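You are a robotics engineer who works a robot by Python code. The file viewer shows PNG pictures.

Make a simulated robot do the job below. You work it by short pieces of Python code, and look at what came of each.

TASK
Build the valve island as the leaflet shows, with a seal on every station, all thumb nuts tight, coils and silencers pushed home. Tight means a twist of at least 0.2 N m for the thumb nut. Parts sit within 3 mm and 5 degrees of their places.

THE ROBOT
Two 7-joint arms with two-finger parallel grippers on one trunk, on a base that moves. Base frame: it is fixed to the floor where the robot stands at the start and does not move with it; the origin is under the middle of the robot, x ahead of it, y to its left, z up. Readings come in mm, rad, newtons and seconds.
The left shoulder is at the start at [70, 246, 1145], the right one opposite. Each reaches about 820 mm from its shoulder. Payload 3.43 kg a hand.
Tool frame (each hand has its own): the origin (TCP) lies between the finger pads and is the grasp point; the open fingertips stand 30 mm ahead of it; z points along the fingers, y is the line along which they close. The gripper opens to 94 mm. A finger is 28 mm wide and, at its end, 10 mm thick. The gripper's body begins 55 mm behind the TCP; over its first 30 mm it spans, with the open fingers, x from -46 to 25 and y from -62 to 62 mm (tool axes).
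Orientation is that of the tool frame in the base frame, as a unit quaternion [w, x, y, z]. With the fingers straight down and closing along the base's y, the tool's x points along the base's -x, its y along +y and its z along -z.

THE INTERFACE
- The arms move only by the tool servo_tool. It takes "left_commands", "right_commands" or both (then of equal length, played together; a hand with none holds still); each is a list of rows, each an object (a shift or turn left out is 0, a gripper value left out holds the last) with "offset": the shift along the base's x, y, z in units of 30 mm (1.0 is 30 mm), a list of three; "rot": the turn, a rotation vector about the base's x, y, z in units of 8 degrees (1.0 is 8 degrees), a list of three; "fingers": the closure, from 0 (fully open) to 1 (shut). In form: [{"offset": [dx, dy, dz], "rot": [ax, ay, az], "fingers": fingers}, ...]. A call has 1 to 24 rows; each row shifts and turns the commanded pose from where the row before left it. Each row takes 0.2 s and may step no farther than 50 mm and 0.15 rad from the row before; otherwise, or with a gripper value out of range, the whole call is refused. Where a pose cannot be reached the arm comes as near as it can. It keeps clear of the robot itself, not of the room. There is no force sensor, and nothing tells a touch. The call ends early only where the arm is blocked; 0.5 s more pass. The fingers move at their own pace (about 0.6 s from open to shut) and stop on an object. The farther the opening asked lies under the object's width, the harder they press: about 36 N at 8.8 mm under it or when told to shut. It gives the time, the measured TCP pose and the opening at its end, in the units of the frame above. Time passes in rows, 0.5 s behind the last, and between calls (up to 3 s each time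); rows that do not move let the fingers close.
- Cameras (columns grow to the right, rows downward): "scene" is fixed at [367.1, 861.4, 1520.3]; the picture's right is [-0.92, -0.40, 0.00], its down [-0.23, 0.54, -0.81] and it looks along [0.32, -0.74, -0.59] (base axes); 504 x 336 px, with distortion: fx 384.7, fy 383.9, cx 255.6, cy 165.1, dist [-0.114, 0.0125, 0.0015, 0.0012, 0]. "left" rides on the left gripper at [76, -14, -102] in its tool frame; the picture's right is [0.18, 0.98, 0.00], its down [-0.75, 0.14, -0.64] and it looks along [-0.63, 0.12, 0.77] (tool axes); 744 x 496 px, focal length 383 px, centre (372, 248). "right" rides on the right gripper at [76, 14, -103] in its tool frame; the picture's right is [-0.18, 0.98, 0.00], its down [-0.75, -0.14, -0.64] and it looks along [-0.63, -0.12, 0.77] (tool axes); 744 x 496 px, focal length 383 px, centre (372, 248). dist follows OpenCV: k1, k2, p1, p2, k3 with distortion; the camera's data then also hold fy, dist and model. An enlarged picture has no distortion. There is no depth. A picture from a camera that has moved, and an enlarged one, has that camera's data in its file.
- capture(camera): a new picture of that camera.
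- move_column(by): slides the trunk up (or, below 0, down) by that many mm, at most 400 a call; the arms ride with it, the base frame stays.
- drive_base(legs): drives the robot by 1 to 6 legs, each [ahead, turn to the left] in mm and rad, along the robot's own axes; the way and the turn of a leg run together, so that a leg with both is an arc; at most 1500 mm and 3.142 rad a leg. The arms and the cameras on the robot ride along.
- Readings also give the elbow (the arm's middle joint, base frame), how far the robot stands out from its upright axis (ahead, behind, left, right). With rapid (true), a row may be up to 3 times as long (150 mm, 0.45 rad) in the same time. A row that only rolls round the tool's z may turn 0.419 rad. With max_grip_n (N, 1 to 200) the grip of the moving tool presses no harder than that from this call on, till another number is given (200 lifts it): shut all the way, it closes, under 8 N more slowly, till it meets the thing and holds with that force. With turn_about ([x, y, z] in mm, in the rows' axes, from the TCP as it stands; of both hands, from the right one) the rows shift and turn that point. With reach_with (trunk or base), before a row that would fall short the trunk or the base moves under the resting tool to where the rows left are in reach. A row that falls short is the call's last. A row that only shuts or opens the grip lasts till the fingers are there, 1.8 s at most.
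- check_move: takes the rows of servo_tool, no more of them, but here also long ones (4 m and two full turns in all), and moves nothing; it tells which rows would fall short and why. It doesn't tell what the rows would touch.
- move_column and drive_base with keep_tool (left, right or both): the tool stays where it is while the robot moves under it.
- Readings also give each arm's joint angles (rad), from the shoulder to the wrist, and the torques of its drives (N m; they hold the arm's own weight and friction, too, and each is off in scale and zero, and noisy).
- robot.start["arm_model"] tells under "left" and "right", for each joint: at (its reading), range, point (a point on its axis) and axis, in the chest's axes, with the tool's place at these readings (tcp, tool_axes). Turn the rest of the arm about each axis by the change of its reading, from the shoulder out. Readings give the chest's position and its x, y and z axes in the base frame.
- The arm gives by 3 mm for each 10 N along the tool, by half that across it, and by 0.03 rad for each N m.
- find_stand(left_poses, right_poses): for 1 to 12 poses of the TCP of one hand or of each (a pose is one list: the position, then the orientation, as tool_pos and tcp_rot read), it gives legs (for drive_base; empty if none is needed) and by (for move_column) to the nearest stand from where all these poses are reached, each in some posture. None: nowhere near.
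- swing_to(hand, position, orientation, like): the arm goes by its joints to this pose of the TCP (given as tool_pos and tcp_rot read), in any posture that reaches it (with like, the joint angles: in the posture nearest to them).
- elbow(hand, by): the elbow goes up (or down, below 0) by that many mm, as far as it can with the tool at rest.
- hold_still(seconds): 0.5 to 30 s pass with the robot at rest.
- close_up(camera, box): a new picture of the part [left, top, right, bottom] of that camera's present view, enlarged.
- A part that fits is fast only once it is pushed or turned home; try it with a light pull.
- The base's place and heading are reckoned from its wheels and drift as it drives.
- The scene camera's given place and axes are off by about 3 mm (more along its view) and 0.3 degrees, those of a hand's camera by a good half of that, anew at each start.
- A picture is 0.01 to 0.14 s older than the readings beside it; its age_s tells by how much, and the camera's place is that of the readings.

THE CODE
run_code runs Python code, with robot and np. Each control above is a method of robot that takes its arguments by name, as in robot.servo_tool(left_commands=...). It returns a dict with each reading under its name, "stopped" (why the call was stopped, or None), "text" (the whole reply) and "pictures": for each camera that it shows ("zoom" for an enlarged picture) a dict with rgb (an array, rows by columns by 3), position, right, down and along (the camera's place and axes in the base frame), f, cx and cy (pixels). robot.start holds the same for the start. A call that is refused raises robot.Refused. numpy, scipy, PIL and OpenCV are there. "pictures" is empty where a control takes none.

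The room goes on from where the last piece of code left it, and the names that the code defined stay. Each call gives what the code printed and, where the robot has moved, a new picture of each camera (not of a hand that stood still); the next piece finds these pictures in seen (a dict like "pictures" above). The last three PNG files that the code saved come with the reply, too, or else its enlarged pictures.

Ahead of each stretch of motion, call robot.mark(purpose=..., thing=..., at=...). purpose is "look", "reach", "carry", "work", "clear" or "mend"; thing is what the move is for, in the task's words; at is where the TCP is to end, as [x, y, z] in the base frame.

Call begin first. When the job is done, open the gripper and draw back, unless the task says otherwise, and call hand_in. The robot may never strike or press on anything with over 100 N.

Request:
begin()

```text
The code runs in /workdir/runs/start0.
time: 0.0
left_tool_pos: [324.5, 154.1, 1104.7]
left_tcp_rot: [0.0, 0.0, 1.0, 0.0]
left_grip_width: 94.0
left_joint angles: [2.463, 0.951, 1.213, 2.313, 1.602, 1.868, -2.477]
left_joint torques: [7.93, -3.39, 5.38, -4.9, -0.02, 0.12, -0.09]
left_elbow: [198.4, 465.4, 1287.9]
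right_tool_pos: [373.4, -202.0, 1141.2]
right_tcp_rot: [0.001, -0.001, 1.0, 0.001]
right_grip_width: 94.1
right_joint angles: [2.892, 0.829, 0.723, 2.121, -0.229, -1.773, 1.428]
right_joint torques: [9.96, -4.3, 6.14, -6.2, 0.0, 0.12, -0.03]
right_elbow: [142.6, -449.0, 1342.4]
trunk travel left (down, up): [-725.0, 115.0]
robot x, y, heading: [-1.6, -6.3, -0.001]
stands out: [428.0, 272.0, 536.0, 524.0]
chest position: [-0.7, -0.6, 1146.6]
chest axes: [[1.0, 0.0, -0.0001], [0.0, 1.0, 0.0], [0.0001, 0.0, 1.0]]
at 0 s; pictures: scene, right, left
```

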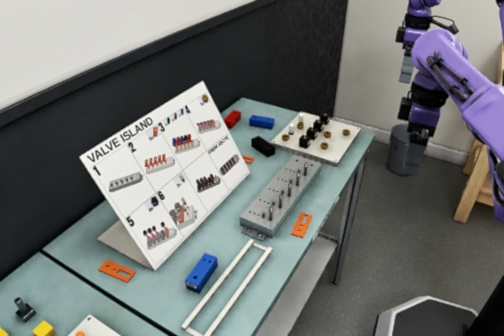

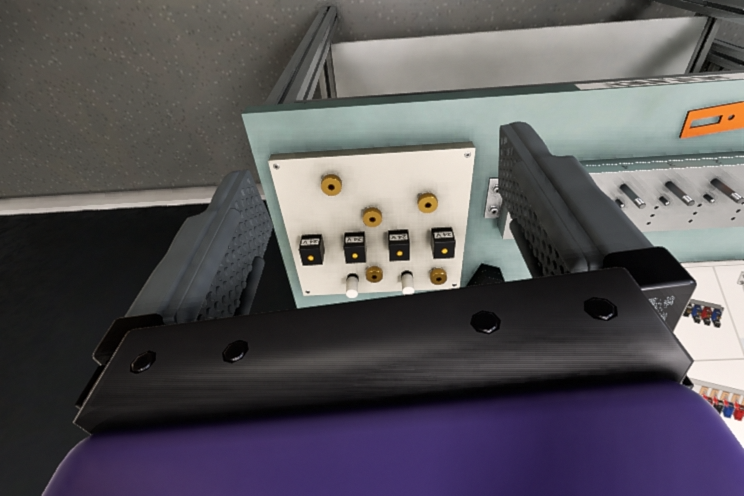

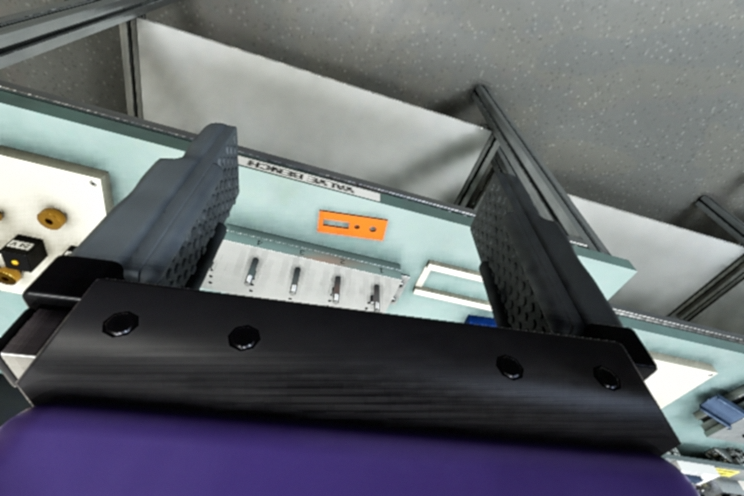

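```python
import PIL.Image as I
print(robot.start.keys())
print(robot.start['arm_model'])
for k,v in robot.start['pictures'].items():
    print(k,{a:b for a,b in v.items() if a!='rgb'})
r=robot.close_up(camera='scene',box=[70,70,260,280])
print(r['text']); print({a:b for a,b in r['pictures']['zoom'].items() if a!='rgb'}, r['pictures']['zoom']['rgb'].shape)
```

```text
dict_keys(['stopped', 'text', 'time', 'left_tool_pos', 'left_tcp_rot', 'left_grip_width', 'left_joint angles', 'left_joint torques', 'left_elbow', 'right_tool_pos', 'right_tcp_rot', 'right_grip_width', 'right_joint angles', 'right_joint torques', 'right_elbow', 'trunk travel left (down, up)', 'robot x, y, heading', 'stands out', 'chest position', 'chest axes', 'pictures', 'arm_model'])
{'left': {'at': [2.46249, 0.95033, 1.21335, 2.31274, 1.60221, 1.86803, -2.47715], 'range': [[-1.15192, 2.96706], [-0.40143, 2.56563], [-2.56563, 2.56563], [0.03491, 2.51327], [-2.86234, 2.86234], [-2.86234, 2.86234], [-3.00197, 3.00197]], 'point': [[69.9, 177.1, 0.1], [69.9, 246.3, 0.1], [101.6, 317.0, 39.4], [197.9, 465.7, 142.1], [253.8, 370.8, 156.3], [323.5, 154.4, 149.3], [323.6, 154.4, 94.3]], 'axis': [[0.0, -1.0, 0.0], [-0.7782, 0.0, 0.6281], [-0.3651, -0.8137, -0.4524], [0.5502, 0.2034, -0.8099], [-0.3068, 0.9513, 0.0304], [0.5337, 0.6819, 0.5002], [-0.0001, 0.0001, 1.0]], 'slides': [False, False, False, False, False, False, False], 'tcp': [323.6, 154.4, -40.7], 'tool_axes': [[-1.0, -0.0002, -0.0001], [-0.0002, 1.0, -0.0001], [0.0001, -0.0001, -1.0]]}, 'right': {'at': [2.89236, 0.82851, 0.72309, 2.12127, -0.22846, -1.77343, 1.4282], 'range': [[-1.15192, 2.96706], [-0.40143, 2.56563], [-2.56563, 2.56563], [0.03491, 2.51327], [-2.86234, 2.86234], [-2.86234, 2.86234], [-3.00197, 3.00197]], 'point': [[69.9, -177.1, 0.1],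 [69.9, -246.3, 0.1], [84.4, -310.3, 57.0], [143.3, -446.4, 198.3], [228.5, -376.0, 208.9], [372.9, -201.6, 186.7], [373.0, -201.6, 131.7]], 'axis': [[0.0, -1.0, 0.0], [0.9691, 0.0, -0.2466], [0.1667, -0.7369, 0.6551], [-0.505, 0.5068, 0.6986], [0.6345, 0.7667, -0.0975], [0.8581, -0.1213, -0.4989], [0.0016, 0.001, -1.0]], 'slides': [False, False, False, False, False, False, False], 'tcp': [373.2, -201.4, -3.3], 'tool_axes': [[-1.0, -0.0015, -0.0016], [-0.0015, 1.0, 0.001], [0.0016, 0.001, -1.0]]}}
scene {'position': array([ 367.1,  861.4, 1520.3]), 'right': array([-0.9185, -0.3953,  0.    ]), 'down': array([-0.2339,  0.5434, -0.8062]), 'along': array([ 0.3187, -0.7405, -0.5916]), 'f': 384.7, 'cx': 255.6, 'cy': 165.1, 'fy': 383.9, 'dist': array([-0.114 ,  0.0125,  0.0015,  0.0012,  0.    ]), 'model': 'radial', 'age_s': 0.036}
right {'position': array([ 297.5, -186.8, 1243. ]), 'right': array([0.1817, 0.9834, 0.0022]), 'down': array([ 0.7533, -0.1407,  0.6425]), 'along': array([ 0.6321, -0.1151, -0.7663]), 'f': 383.2, 'cx': 372.0, 'cy': 248.0, 'age_s': 0.039}
left {'position': array([ 247.1,  140.6, 1206.4]), 'right': array([-1.836e-01,  9.830e-01, -1.000e-04]), 'down': array([0.7541, 0.141 , 0.6414]), 'along': array([ 0.6305,  0.1177, -0.7672]), 'f': 383.2, 'cx': 372.0, 'cy': 248.0, 'age_s': 0.042}
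1.52 times; it has an f, cx and cy of its own
{'position': array([ 367.1,  861.4, 1520.3]), 'right': array([-0.9185, -0.3953,  0.    ]), 'down': array([-0.2339,  0.5434, -0.8062]), 'along': array([ 0.3187, -0.7405, -0.5916]), 'f': 583.7, 'cx': 395.1, 'cy': 150.3, 'age_s': 0.036} (332, 504, 3)
at 0 s; pictures: 002_zoom.png
```

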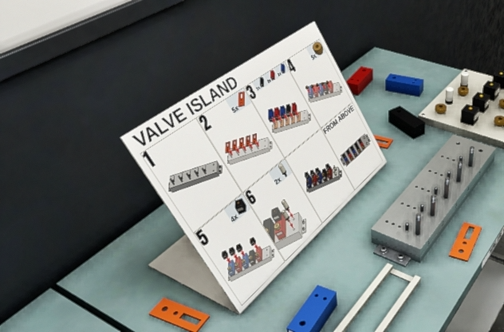

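```python
def zoom(cam,box):
    r=robot.close_up(camera=cam,box=box)
    return r['pictures']['zoom']
def up(img,s):
    return I.fromarray(img).resize((int(img.shape[1]*s),int(img.shape[0]*s)),I.LANCZOS)
Z={}
for n,b in {'a':[130,110,205,185],'b':[165,80,240,150],'c':[175,135,255,205]}.items():
    Z[n]=zoom('scene',b); up(Z[n]['rgb'],2).save(f'z{n}.png'); print(Z[n]['f'])
```

```text
1672.1
1788.0
1806.3
at 0 s; pictures: za.png, zb.png, zc.png
```

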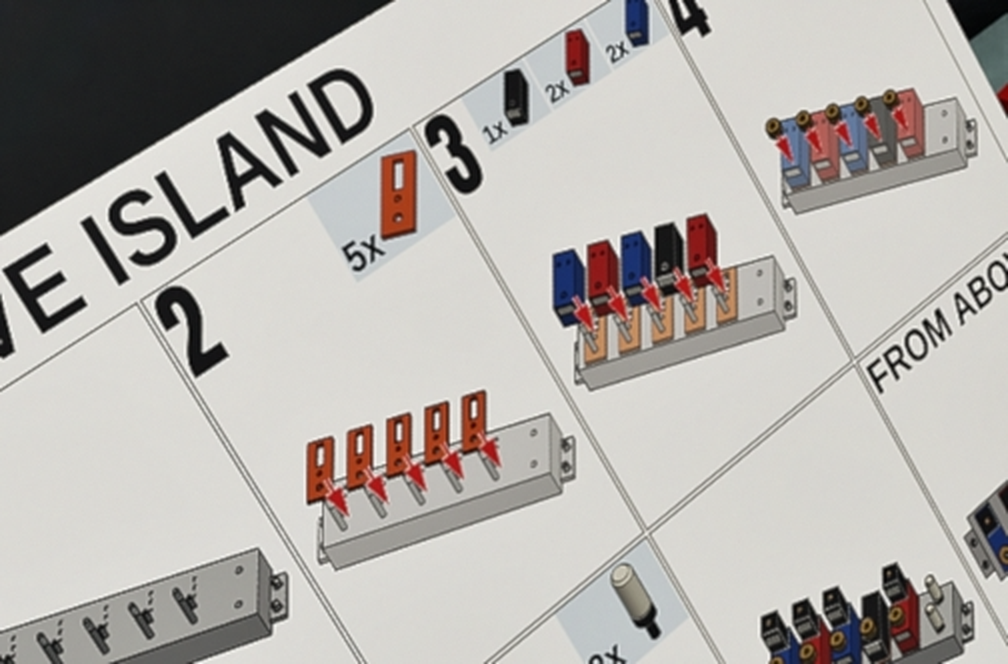

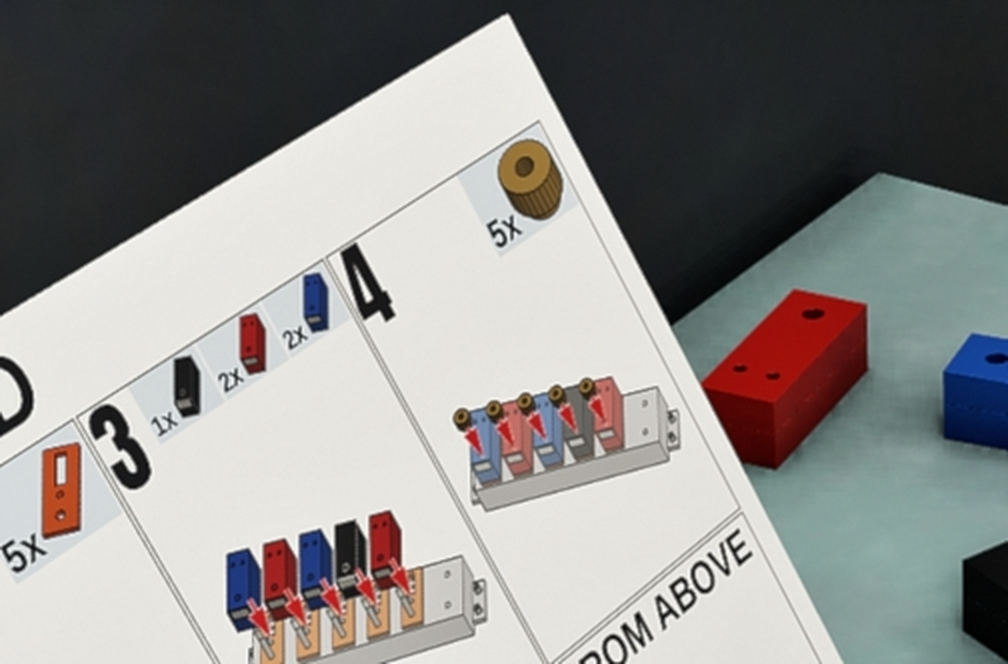

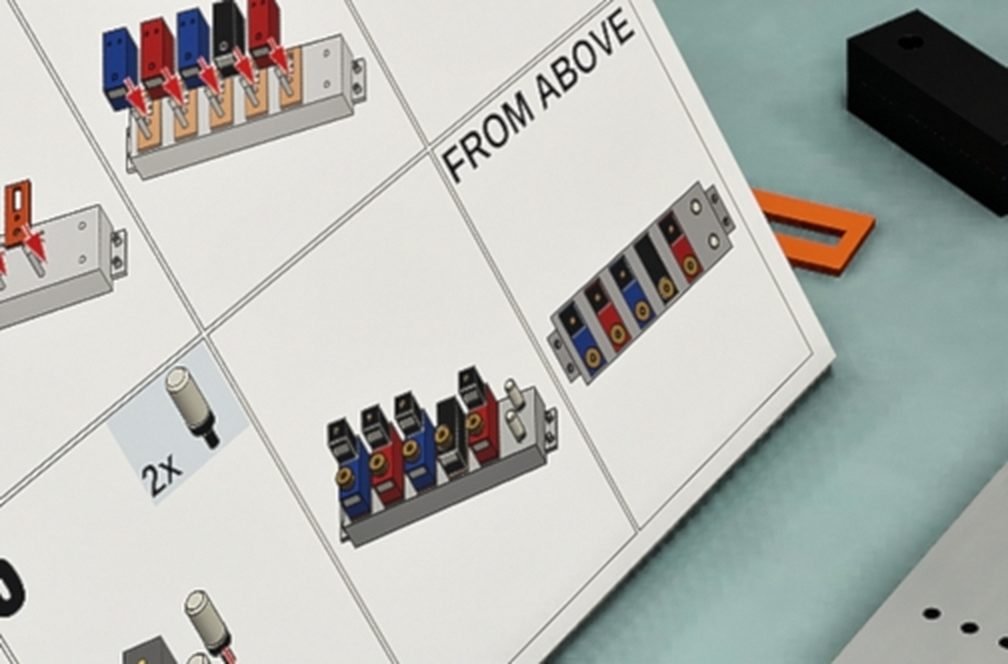

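```python
for n,b in {'a':[125,185,205,255],'b':[225,140,335,245],'c':[215,95,365,175]}.items():
    Z[n]=zoom('scene',b); up(Z[n]['rgb'],2).save(f'z{n}.png'); print(Z[n]['f'])
```

```text
1776.8
1203.6
1278.4
at 0 s; pictures: za.png, zb.png, zc.png
```

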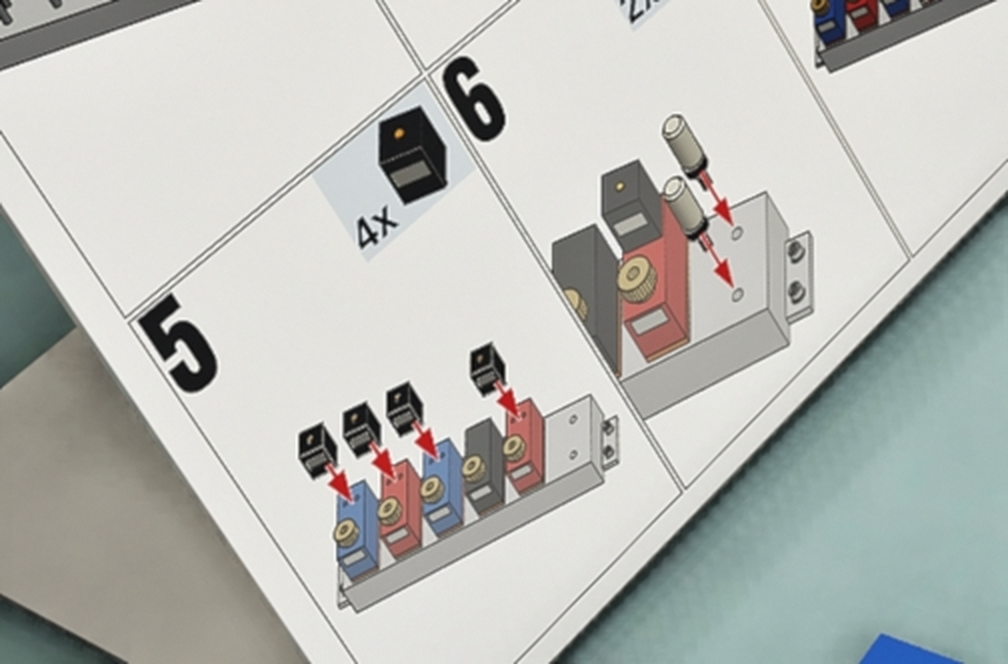

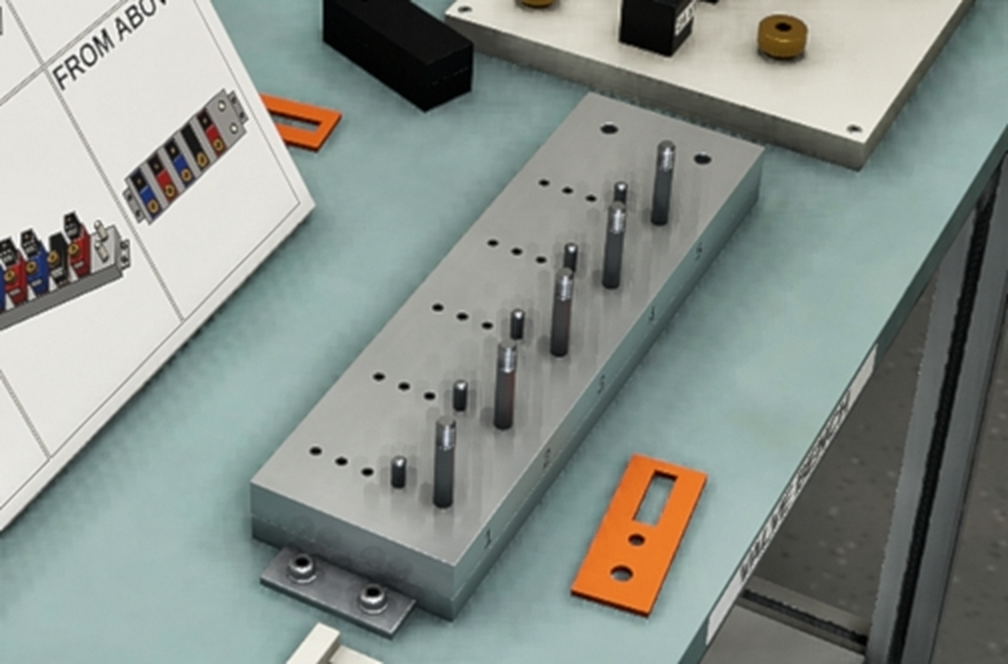

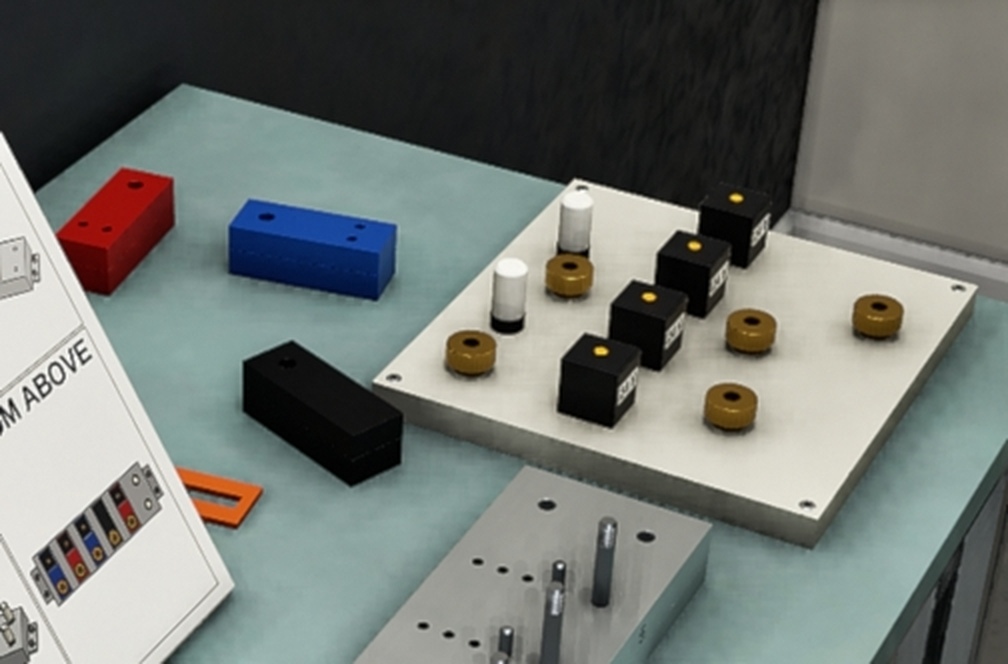

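```python
for n,b in {'d':[165,225,295,336],'e':[0,230,160,336],'f':[230,170,320,245]}.items():
    Z[n]=zoom('scene',b); up(Z[n]['rgb'],2).save(f'z{n}.png'); print(Z[n]['f'])
```

```text
1100.0
1065.3
1688.0
at 0 s; pictures: zd.png, ze.png, zf.png
```

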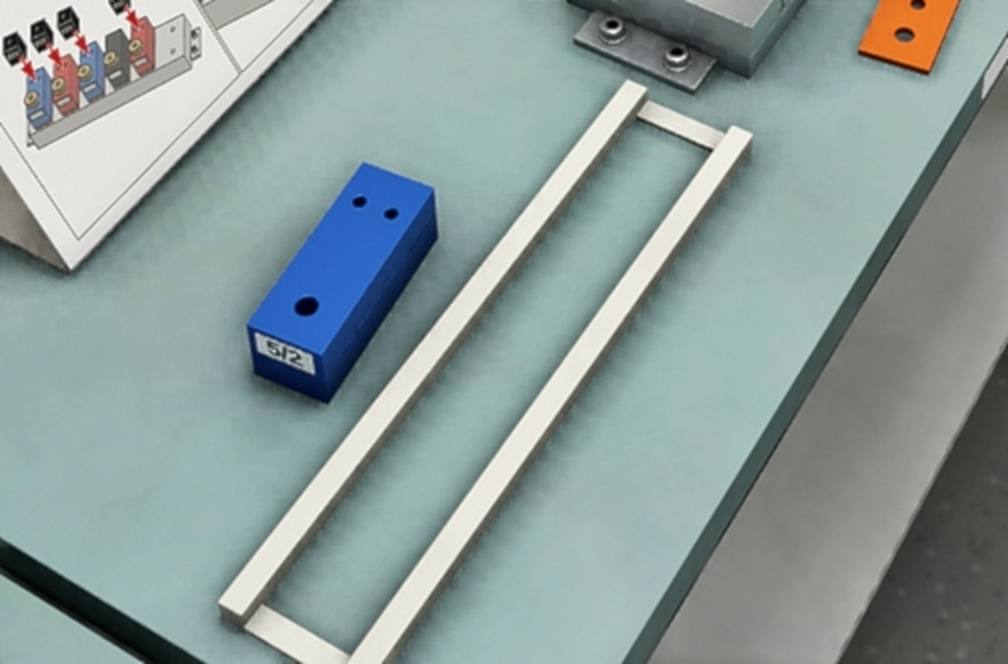

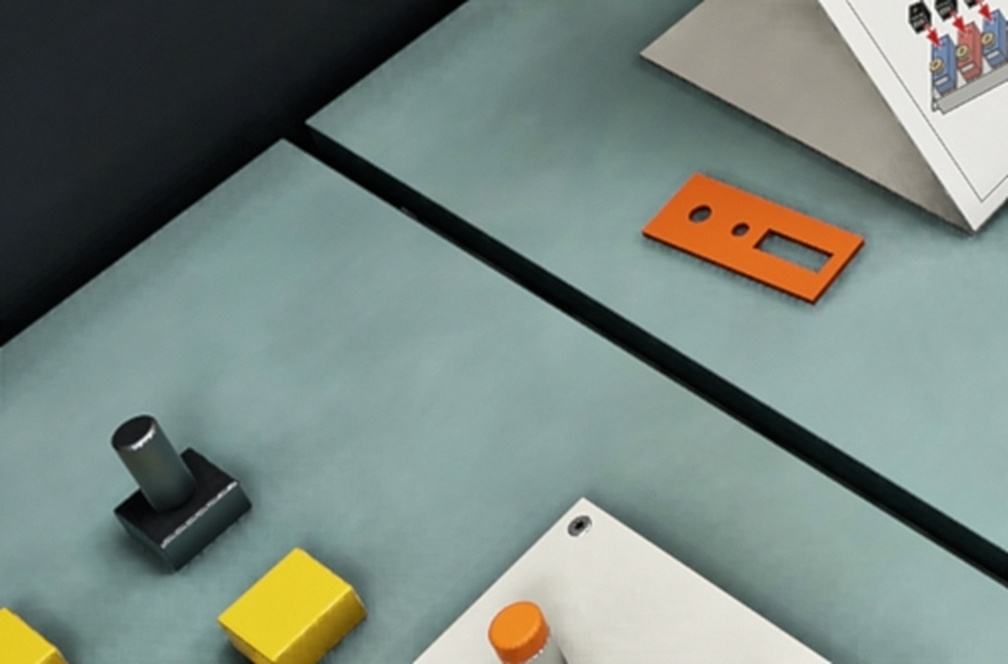

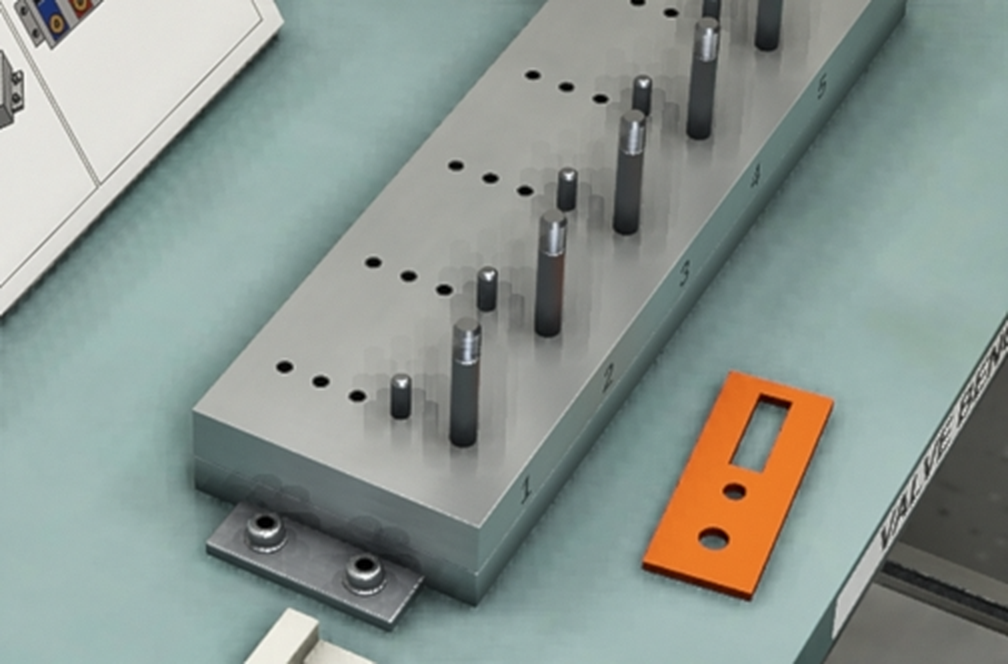

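```python
for n,(c,b) in {'g':('right',[255,130,505,305]),'h':('left',[200,170,500,330]),'i':('right',[560,80,744,260])}.items():
    Z[n]=zoom(c,b); up(Z[n]['rgb'],1.5).save(f'z{n}.png'); print({a:b for a,b in Z[n].items() if a!='rgb'},Z[n]['rgb'].shape)
```

```text
{'position': array([ 297.5, -186.8, 1243. ]), 'right': array([0.1817, 0.9834, 0.0022]), 'down': array([ 0.7533, -0.1407,  0.6425]), 'along': array([ 0.6321, -0.1151, -0.7663]), 'f': 1086.1, 'cx': 349.3, 'cy': 334.4, 'age_s': 0.039} (496, 744, 3)
{'position': array([ 247.1,  140.6, 1206.4]), 'right': array([-1.836e-01,  9.830e-01, -1.000e-04]), 'down': array([0.7541, 0.141 , 0.6414]), 'along': array([ 0.6305,  0.1177, -0.7672]), 'f': 950.3, 'cx': 426.6, 'cy': 243.0, 'age_s': 0.042} (496, 744, 3)
{'position': array([ 297.5, -186.8, 1243. ]), 'right': array([0.1817, 0.9834, 0.0022]), 'down': array([ 0.7533, -0.1407,  0.6425]), 'along': array([ 0.6321, -0.1151, -0.7663]), 'f': 1055.9, 'cx': -281.1, 'cy': 462.9, 'age_s': 0.039} (496, 744, 3)
at 0 s; pictures: zg.png, zh.png, zi.png
```

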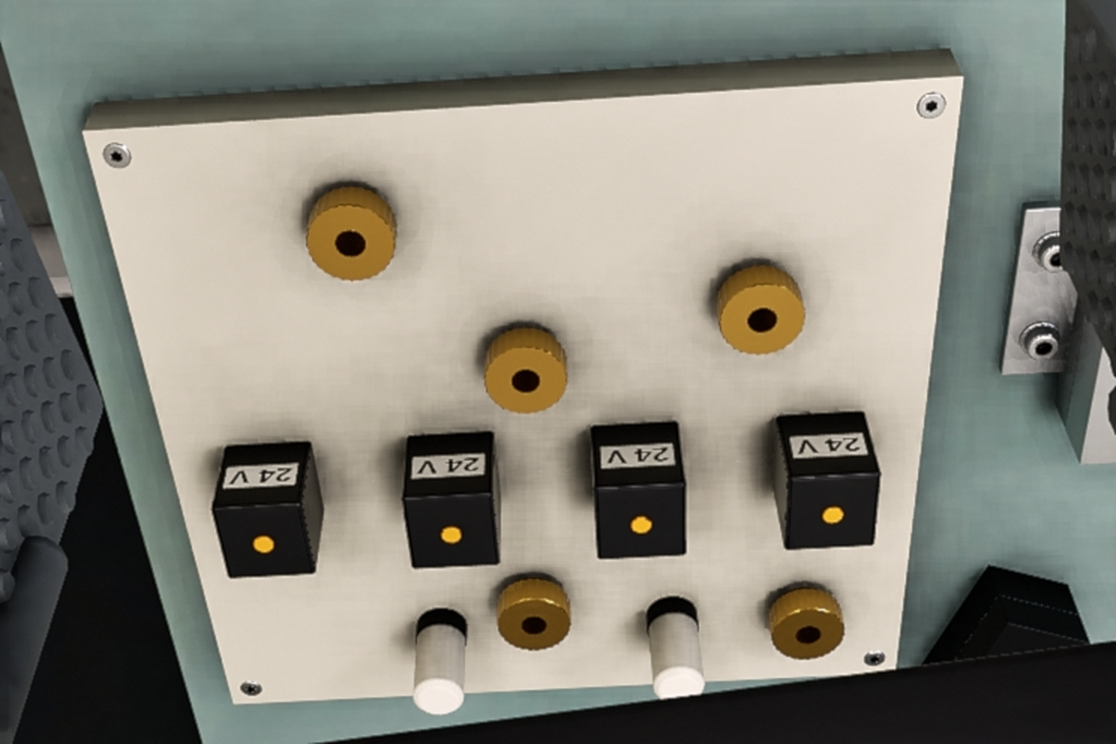

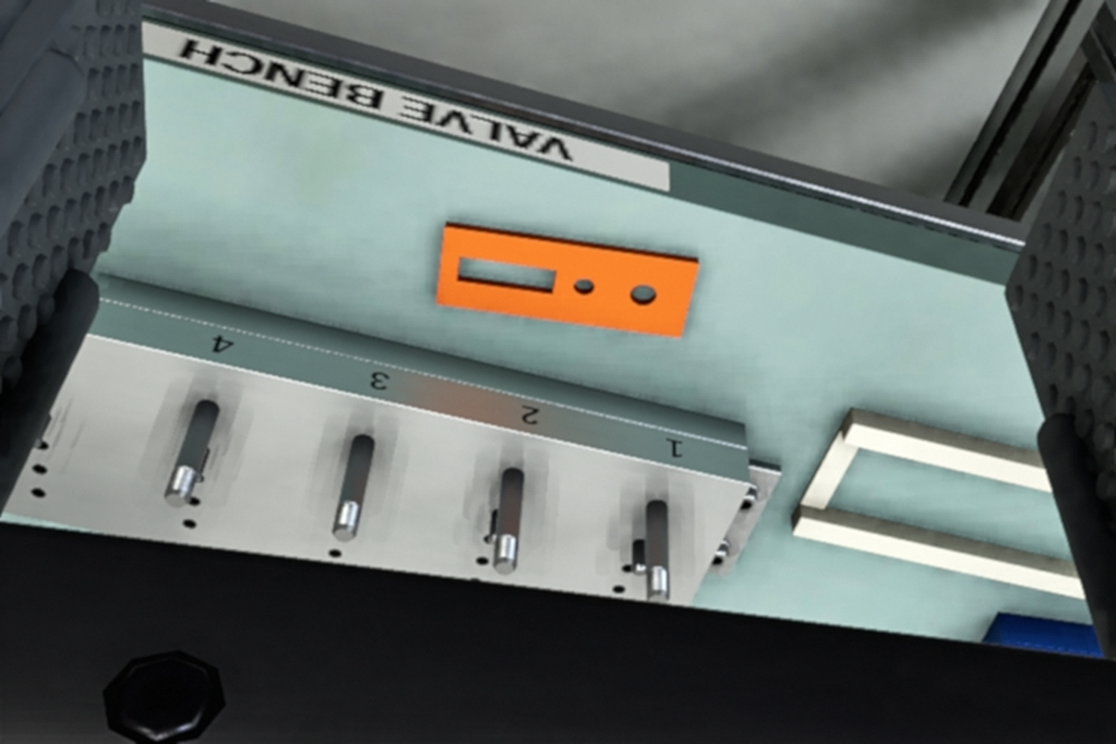

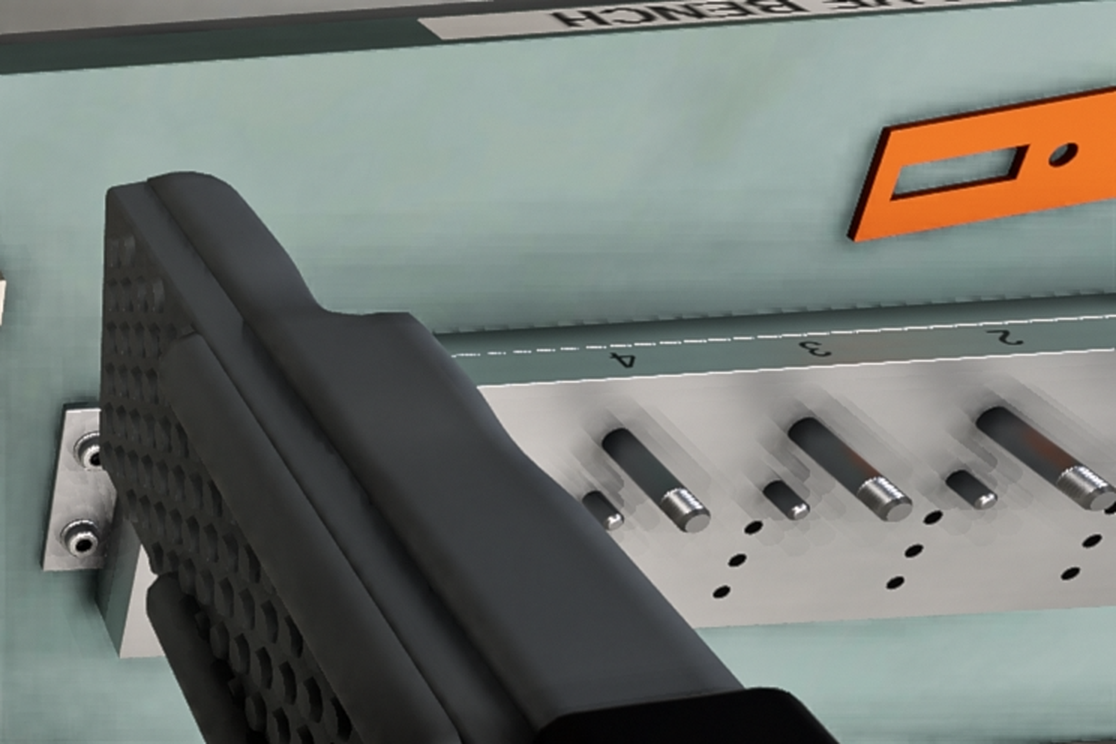

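```python
np.set_printoptions(precision=1,suppress=True,linewidth=160)
def ray(c,u,v,s=1):
    d=c['along']+c['right']*(u/s-c['cx'])/c['f']+c['down']*(v/s-c['cy'])/c['f']
    return np.array(c['position'],float),d/np.linalg.norm(d)
def tri(*rs):
    A=np.zeros((3,3));b=np.zeros(3)
    for o,d in rs:
        P=np.eye(3)-np.outer(d,d);A+=P;b+=P@o
    p=np.linalg.solve(A,b)
    return p,np.array([np.linalg.norm(np.cross(p-o,d)) for o,d in rs])
def onz(r,z):
    o,d=r;return o+d*(z-o[2])/d[2]
def proj(c,p,s=1):
    q=np.asarray(p,float)-c['position'];z=q@c['along']
    return np.stack([(c['cx']+c['f']*(q@c['right'])/z)*s,(c['cy']+c['f']*(q@c['down'])/z)*s],-1)
R=lambda n,u,v: ray(Z[n],u,v,1.5 if n in 'ghi' else 2)
print('seal big',tri(R('f',713,538),R('h',643,294)))
print('seal small',tri(R('f',735,491),R('h',583,286),R('i',1063,154)))
print('stud1 top',tri(R('f',467,327),R('h',658,594)))
print('stud2 top',tri(R('f',553,218),R('h',505,565),R('i',1103,498)))
print('stud3 top',tri(R('f',633,118),R('h',344,534),R('i',897,510)))
print('stud4 top',tri(R('f',707,24),R('h',176,498),R('i',696,521)))
print('p3',tri(R('f',456,165),R('i',895,583)),tri(R('f',491,178),R('i',914,551)),tri(R('f',525,190),R('i',933,517)))
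print('p4',tri(R('f',533,75),R('i',722,592)),tri(R('f',566,87),R('i',737,560)),tri(R('f',600,99),R('i',753,527)))
print('corner',tri(R('f',480,527),R('h',748,484)),tri(R('f',476,603),R('h',745,424)))
for n,a,b in [('nut',(878,303),(350,243)),('nut',(751,319),(526,380)),('nut',(731,394),(762,320)),('nut',(570,263),(534,625)),('nut',(471,341),(808,634)),
  ('coil',(736,198),(263,544)),('coil',(694,245),(451,535)),('coil',(649,297),(641,524)),('coil',(601,351),(833,515)),('sil',(577,199),(439,697)),('sil',(511,267),(679,685)),
  ('scr',(958,288),(117,155)),('scr',(807,504),(931,105)),('scr',(393,377),(874,658)),('scr',(582,188),(251,688))]:
    print(n,tri(R('c',*a),R('g',*b)))
```

```text
seal big (array([535.6, 195.7, 817.2]), array([0.2, 0.2]))
seal small (array([533.1, 177.5, 820.9]), array([1.9, 3. , 2.8]))
stud1 top (array([605.6, 213.9, 888.5]), array([0.3, 0.3]))
stud2 top (array([596.5, 164.2, 892. ]), array([2.1, 3. , 3. ]))
stud3 top (array([590.6, 112.2, 892.2]), array([2.2, 3.3, 3. ]))
stud4 top (array([584.2,  60.4, 892.5]), array([2.6, 3.5, 3.1]))
p3 (array([635.2, 138.6, 874.6]), array([4.2, 4.2])) (array([623.7, 139.9, 874.6]), array([3.9, 3.9])) (array([612.4, 141. , 874.6]), array([4.1, 4.1]))
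p4 (array([629.1,  89.8, 875.1]), array([4.2, 4.2])) (array([617.9,  91. , 874.9]), array([4.1, 4.1])) (array([606.4,  92.2, 874.9]), array([4., 4.]))
corner (array([589.3, 243.8, 846.2]), array([0.9, 0.9])) (array([589.1, 244.1, 815.6]), array([0.2, 0.2]))
nut (array([ 522.5, -276.7,  851.2]), array([2.2, 2.2]))
nut (array([ 577.7, -237.2,  850.6]), array([2.1, 2.1]))
nut (array([ 568.9, -166.4,  850.8]), array([2., 2.]))
nut (array([ 677.5, -252.9,  851.1]), array([2.3, 2.3]))
nut (array([ 699.4, -162.5,  850.3]), array([2.1, 2.1]))
coil (array([ 611.4, -325.9,  867.3]), array([1.5, 1.5]))
coil (array([ 617.9, -268. ,  868. ]), array([1.6, 1.6]))
coil (array([ 624.4, -210.2,  867.6]), array([1.5, 1.5]))
coil (array([ 631.1, -152.4,  868. ]), array([1.5, 1.5]))
sil (array([ 686.3, -286.9,  869.7]), array([1.9, 1.9]))
sil (array([ 695.4, -207.4,  869.4]), array([1.8, 1.8]))
scr (array([ 491.9, -336.8,  834.9]), array([1.6, 1.6]))
scr (array([ 517.6, -114.1,  835.6]), array([1.6, 1.6]))
scr (array([ 731.2, -139.2,  835. ]), array([2., 2.]))
scr (array([ 705. , -362.1,  834.7]), array([1.8, 1.8]))
at 0 s; pictures: none, as the robot has not moved
```

```python
import cv2
from PIL import ImageDraw
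S0=robot.start['pictures']['scene']
def projd(c,p):
    q=np.asarray(p,float)-c['position'];z=q@c['along']
    x=(q@c['right'])/z;y=(q@c['down'])/z
    if 'dist' in c:
        k1,k2,p1,p2,k3=c['dist'];r2=x*x+y*y;g=1+k1*r2+k2*r2*r2
        x,y=x*g+2*p1*x*y+p2*(r2+2*x*x),y*g+p1*(r2+2*y*y)+2*p2*x*y
    return np.stack([c['cx']+c['f']*x,c['cy']+c.get('fy',c['f'])*y],-1)
def topview(c,z,x0,x1,y0,y1,s=1,grid=50,name=None):
    # up = +x, left = +y
    xs=x1-(np.arange(int((x1-x0)*s))+.5)/s; ys=y1-(np.arange(int((y1-y0)*s))+.5)/s
    X,Y=np.meshgrid(xs,ys,indexing='ij')
    uv=projd(c,np.stack([X,Y,np.full_like(X,z)],-1)).astype(np.float32)-.5
    im=cv2.remap(c['rgb'],uv[...,0],uv[...,1],cv2.INTER_CUBIC)
    im=I.fromarray(im)
    if grid:
        d=ImageDraw.Draw(im,'RGBA')
        for x in np.arange(np.ceil(x0/grid)*grid,x1,grid):
            d.line([(0,(x1-x)*s),(im.width,(x1-x)*s)],fill=(255,255,0,90));d.text((2,(x1-x)*s),f'{x:.0f}',fill=(255,0,0))
        for y in np.arange(np.ceil(y0/grid)*grid,y1,grid):
            d.line([((y1-y)*s,0),((y1-y)*s,im.height)],fill=(255,255,0,90));d.text(((y1-y)*s+2,2),f'{y:.0f}',fill=(255,0,0))
    if name: im.save(name)
    return im
z=zoom('scene',[60,60,400,336]);Z['all']=z
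topview(z,815,400,1150,-450,750,1,50,'top.png')
up(z['rgb'],2).save('all.png')
z=zoom('scene',[270,215,400,336]);up(z['rgb'],2).save('shelf.png')
```

```text
at 0 s; pictures: top.png, all.png, shelf.png
```

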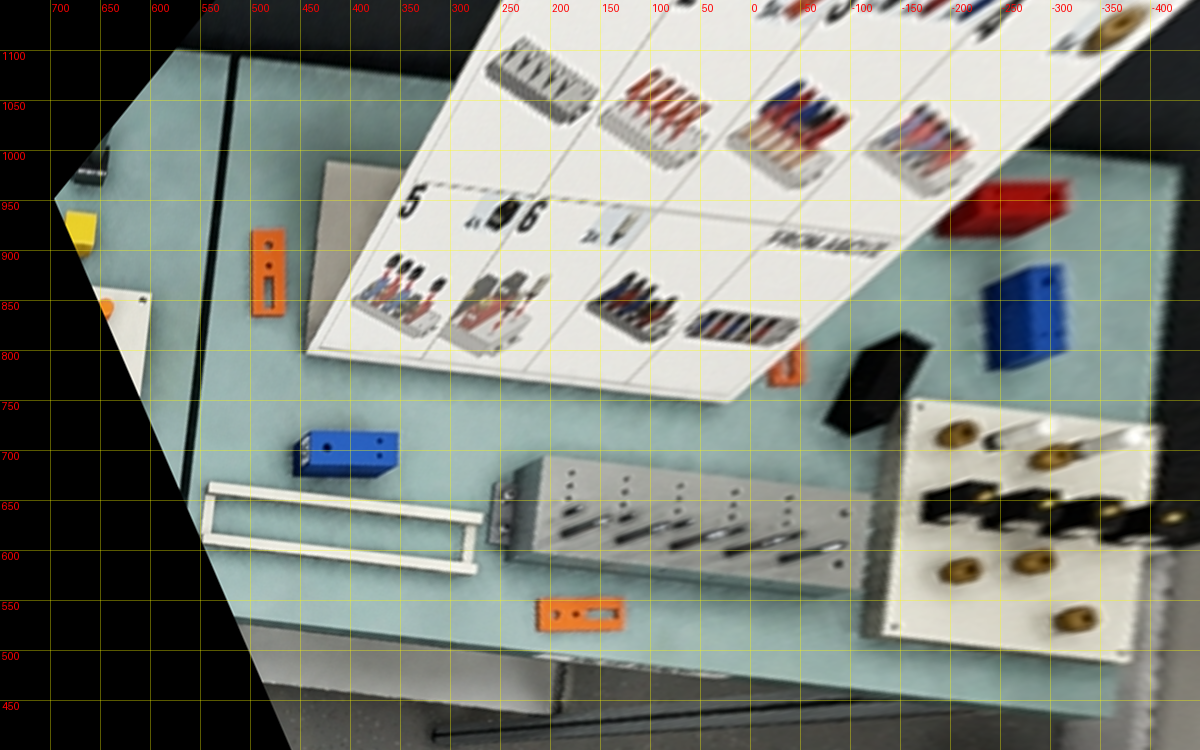

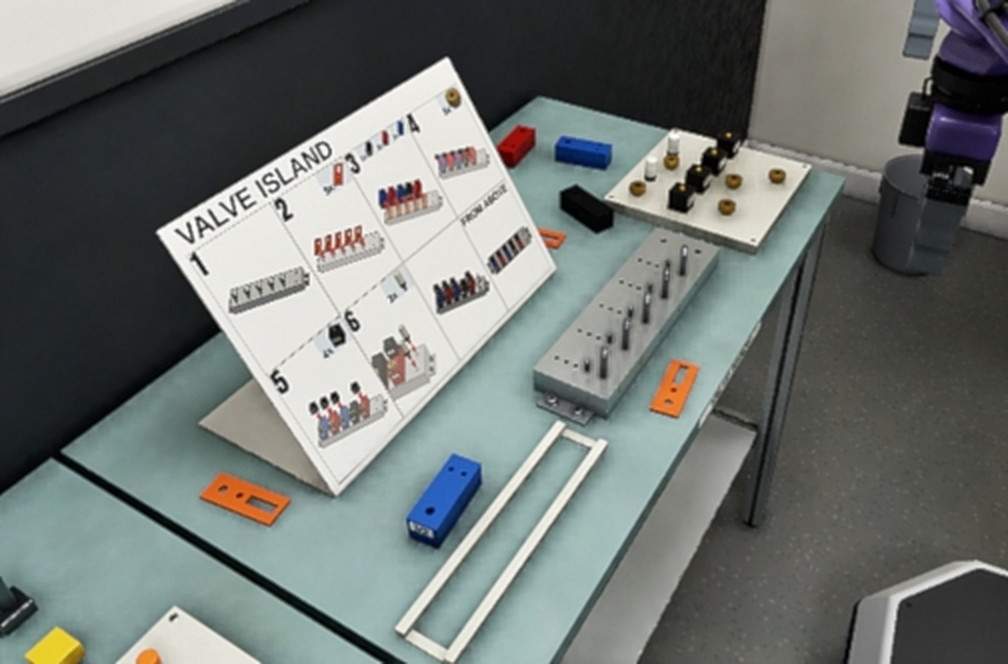

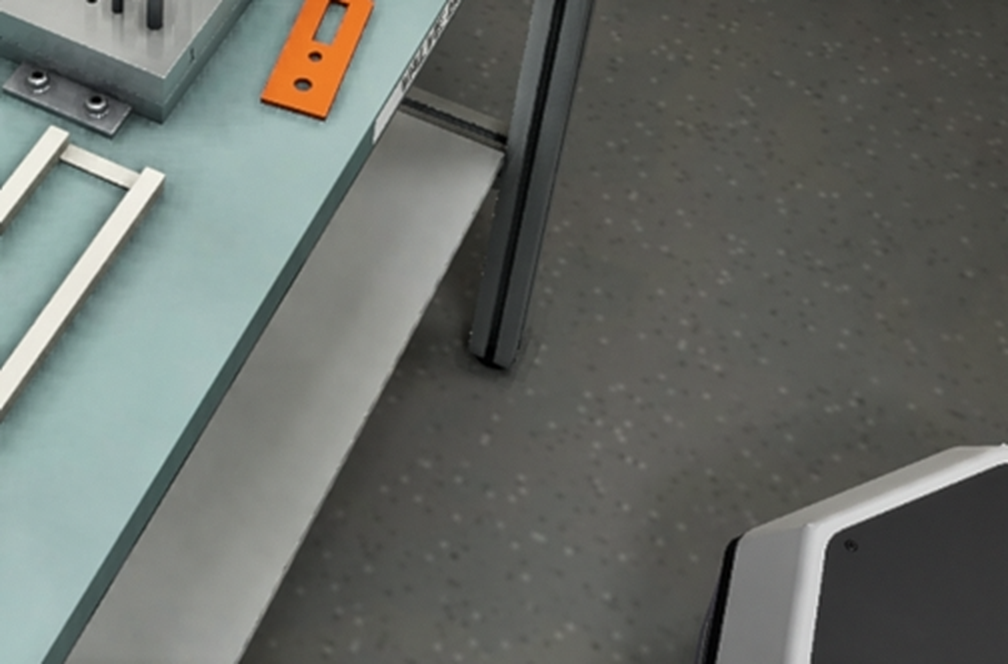

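```python
Z['shelf']=z
foot=onz(ray(z,495,365,2),0);print('leg foot',foot)
for h in (150,200,250,300,350): print(h,onz(ray(z,503,155,2),h),onz(ray(z,245,660,2),h))
Z['base']=zoom('scene',[354,236,504,336]);up(Z['base']['rgb'],2).save('base.png')
Z['rob']=zoom('scene',[354,0,504,230]);up(Z['rob']['rgb'],2).save('rob.png')
Z['rob2']=zoom('scene',[385,0,475,180]);up(Z['rob2']['rgb'],2).save('rob2.png')
A=lambda u,v: ray(Z['all'],u,v,2)
bl=onz(A(337,494),817);br=onz(A(555,270),817);print(bl,br)
e2=(bl-br)/np.linalg.norm(bl-br);print(e2*1000)
for (u,v),b in (((157,231),bl),((447,58),br)):
    o,d=A(u,v);t=((b-o)@e2)/(d@e2);print(o+t*d)
```

```text
leg foot [ 463.5 -315.4   -0. ]
150 [ 501.4 -423.6  150. ] [557.6 116.4 150. ]
200 [ 496.5 -376.7  200. ] [550.7 143.6 200. ]
250 [ 491.6 -329.8  250. ] [543.7 170.8 250. ]
300 [ 486.7 -282.9  300. ] [536.8 197.9 300. ]
350 [ 481.8 -236.   350. ] [529.8 225.1 350. ]
[795.9 442.9 817. ] [746.3  27.7 817. ]
[118.8 992.9   0. ]
[ 949.5  424.5 1078.5]
[ 894.    10.  1082.1]
at 0 s; pictures: base.png, rob.png, rob2.png
```

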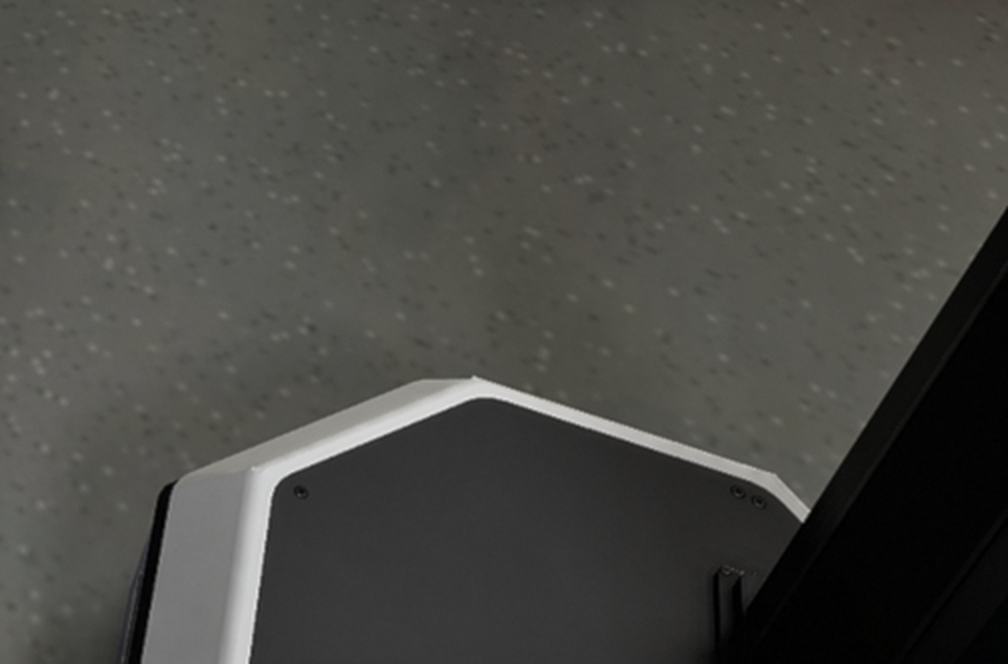

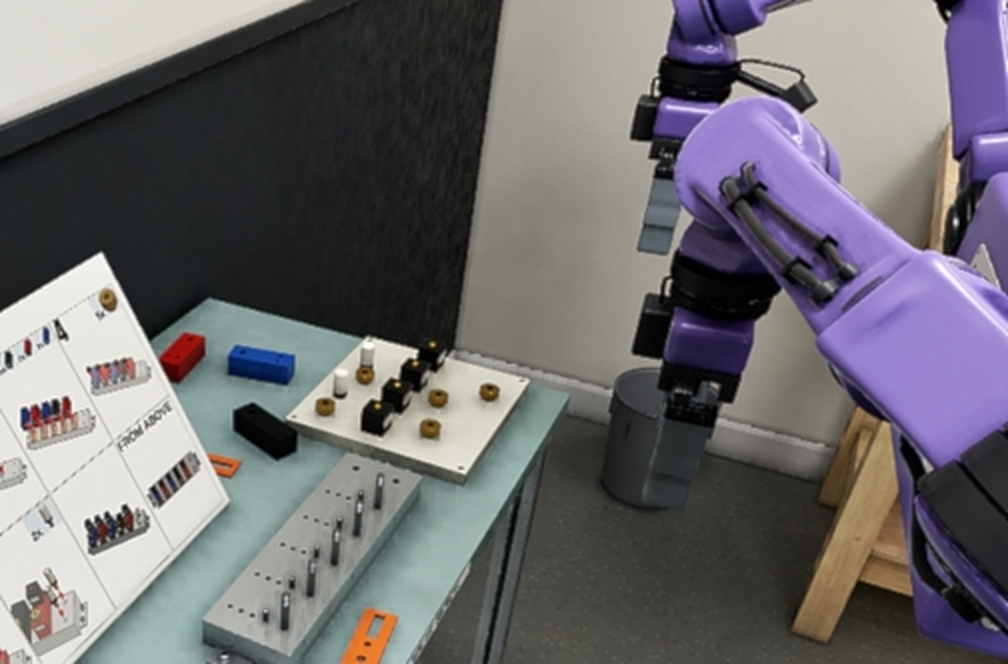

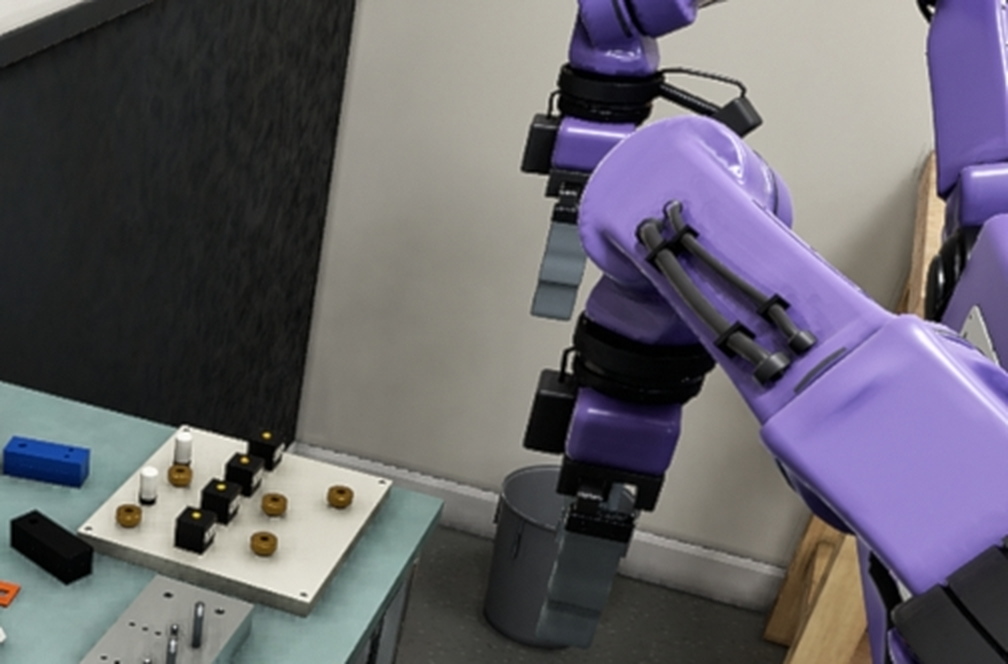

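```python
for h in (200,250,300,350): print(h,[onz(ray(Z['base'],u,v,2),h)[:2] for u,v in ((478,380),(255,470),(775,475),(252,660))])
for h in (50,100,150,200): print(h,[onz(ray(Z['base'],u,v,2),h)[:2] for u,v in ((420,380),(165,487),(125,660))])
from scipy.spatial.transform import Rotation as Ro
from scipy.optimize import least_squares
AM=robot.start['arm_model']
def fk(hand,q):
    m=AM[hand];Rm=np.eye(3);t=np.zeros(3);pts=[]
    for i in range(7):
        p=np.array(m['point'][i]);a=np.array(m['axis'][i]);a=a/np.linalg.norm(a)
        pts.append(Rm@p+t)
        r=Ro.from_rotvec(a*(q[i]-m['at'][i])).as_matrix()
        t=Rm@(p-r@p)+t;Rm=Rm@r
    return Rm@np.array(m['tcp'])+t,Rm@np.array(m['tool_axes']).T,np.array(pts)
for h in ('left','right'):
    print(fk(h,[0]*7))
def quat(Rm):
    x,y,z,w=Ro.from_matrix(Rm).as_quat();return [float(w),float(x),float(y),float(z)]
def mat(q): return Ro.from_quat([q[1],q[2],q[3],q[0]]).as_matrix()
R0=np.diag([-1.,1,-1])
def ori(yaw,tilt=0,roll=0):
    # yaw about base z (deg); tilt>0: fingers point forward (wrist toward the camera side)
    return Ro.from_euler('z',yaw,degrees=True).as_matrix()@Ro.from_euler('y',-tilt,degrees=True).as_matrix()@Ro.from_euler('x',roll,degrees=True).as_matrix()@R0
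print(ori(0,30))
print(robot.find_stand(left_poses=[[860,482,845]+quat(ori(0,30)),[535,170,845]+quat(ori(-90))],right_poses=[[920,-250,860]+quat(ori(0,30)),[640,210,880]+quat(ori(-6.5))])['text'])
```

```text
200 [array([  79.2, -240.9]), array([ 206.8, -114.6]), array([ -98.4, -242.1]), array([193.1,  15. ])]
250 [array([  90.1, -199.2]), array([212.9, -77.6]), array([ -80.8, -200.3]), array([199.6,  47. ])]
300 [array([ 101. , -157.4]), array([218.9, -40.6]), array([ -63.2, -158.5]), array([206.2,  79.1])]
350 [array([ 111.9, -115.7]), array([225. ,  -3.7]), array([ -45.5, -116.7]), array([212.8, 111.1])]
50 [array([  85.8, -349.2]), array([ 245.4, -186.6]), array([250.6, -47.9])]
100 [array([  95.3, -308.1]), array([ 249.6, -150.9]), array([254.6, -17. ])]
150 [array([ 104.9, -266.9]), array([ 253.7, -115.3]), array([258.5,  13.9])]
200 [array([ 114.5, -225.7]), array([257.8, -79.7]), array([262.5,  44.9])]
(array([  69.9,  246.5, -813.8]), array([[-1.,  0.,  0.],
       [ 0.,  1.,  0.],
       [-0.,  0., -1.]]), array([[  69.9,  177.1,    0.1],
       [  69.9,  246.3,    0.1],
       [  69.9,  246.3,  -86.8],
       [  40.2,  246.4, -289.4],
       [  70. ,  246.4, -396.4],
       [  70. ,  246.5, -623.8],
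       [  69.9,  246.4, -678.8]]))
(array([  69.8, -246.2, -813.9]), array([[-1., -0.,  0.],
       [-0.,  1.,  0.],
       [-0.,  0., -1.]]), array([[  69.9, -177.1,    0.1],
       [  69.9, -246.3,    0.1],
       [  69.9, -246.3,  -86.8],
       [  40.2, -246.3, -289.4],
       [  69.9, -246.2, -396.4],
       [  69.9, -246.3, -623.9],
       [  69.8, -246.3, -678.9]]))
[[-0.9  0.   0.5]
 [ 0.   1.   0. ]
 [-0.5  0.  -0.9]]
legs: [[0.0, 0.321], [237.2, 0.0], [0.0, -0.321]]
by: -100.0
at 0 s; pictures: scene
```

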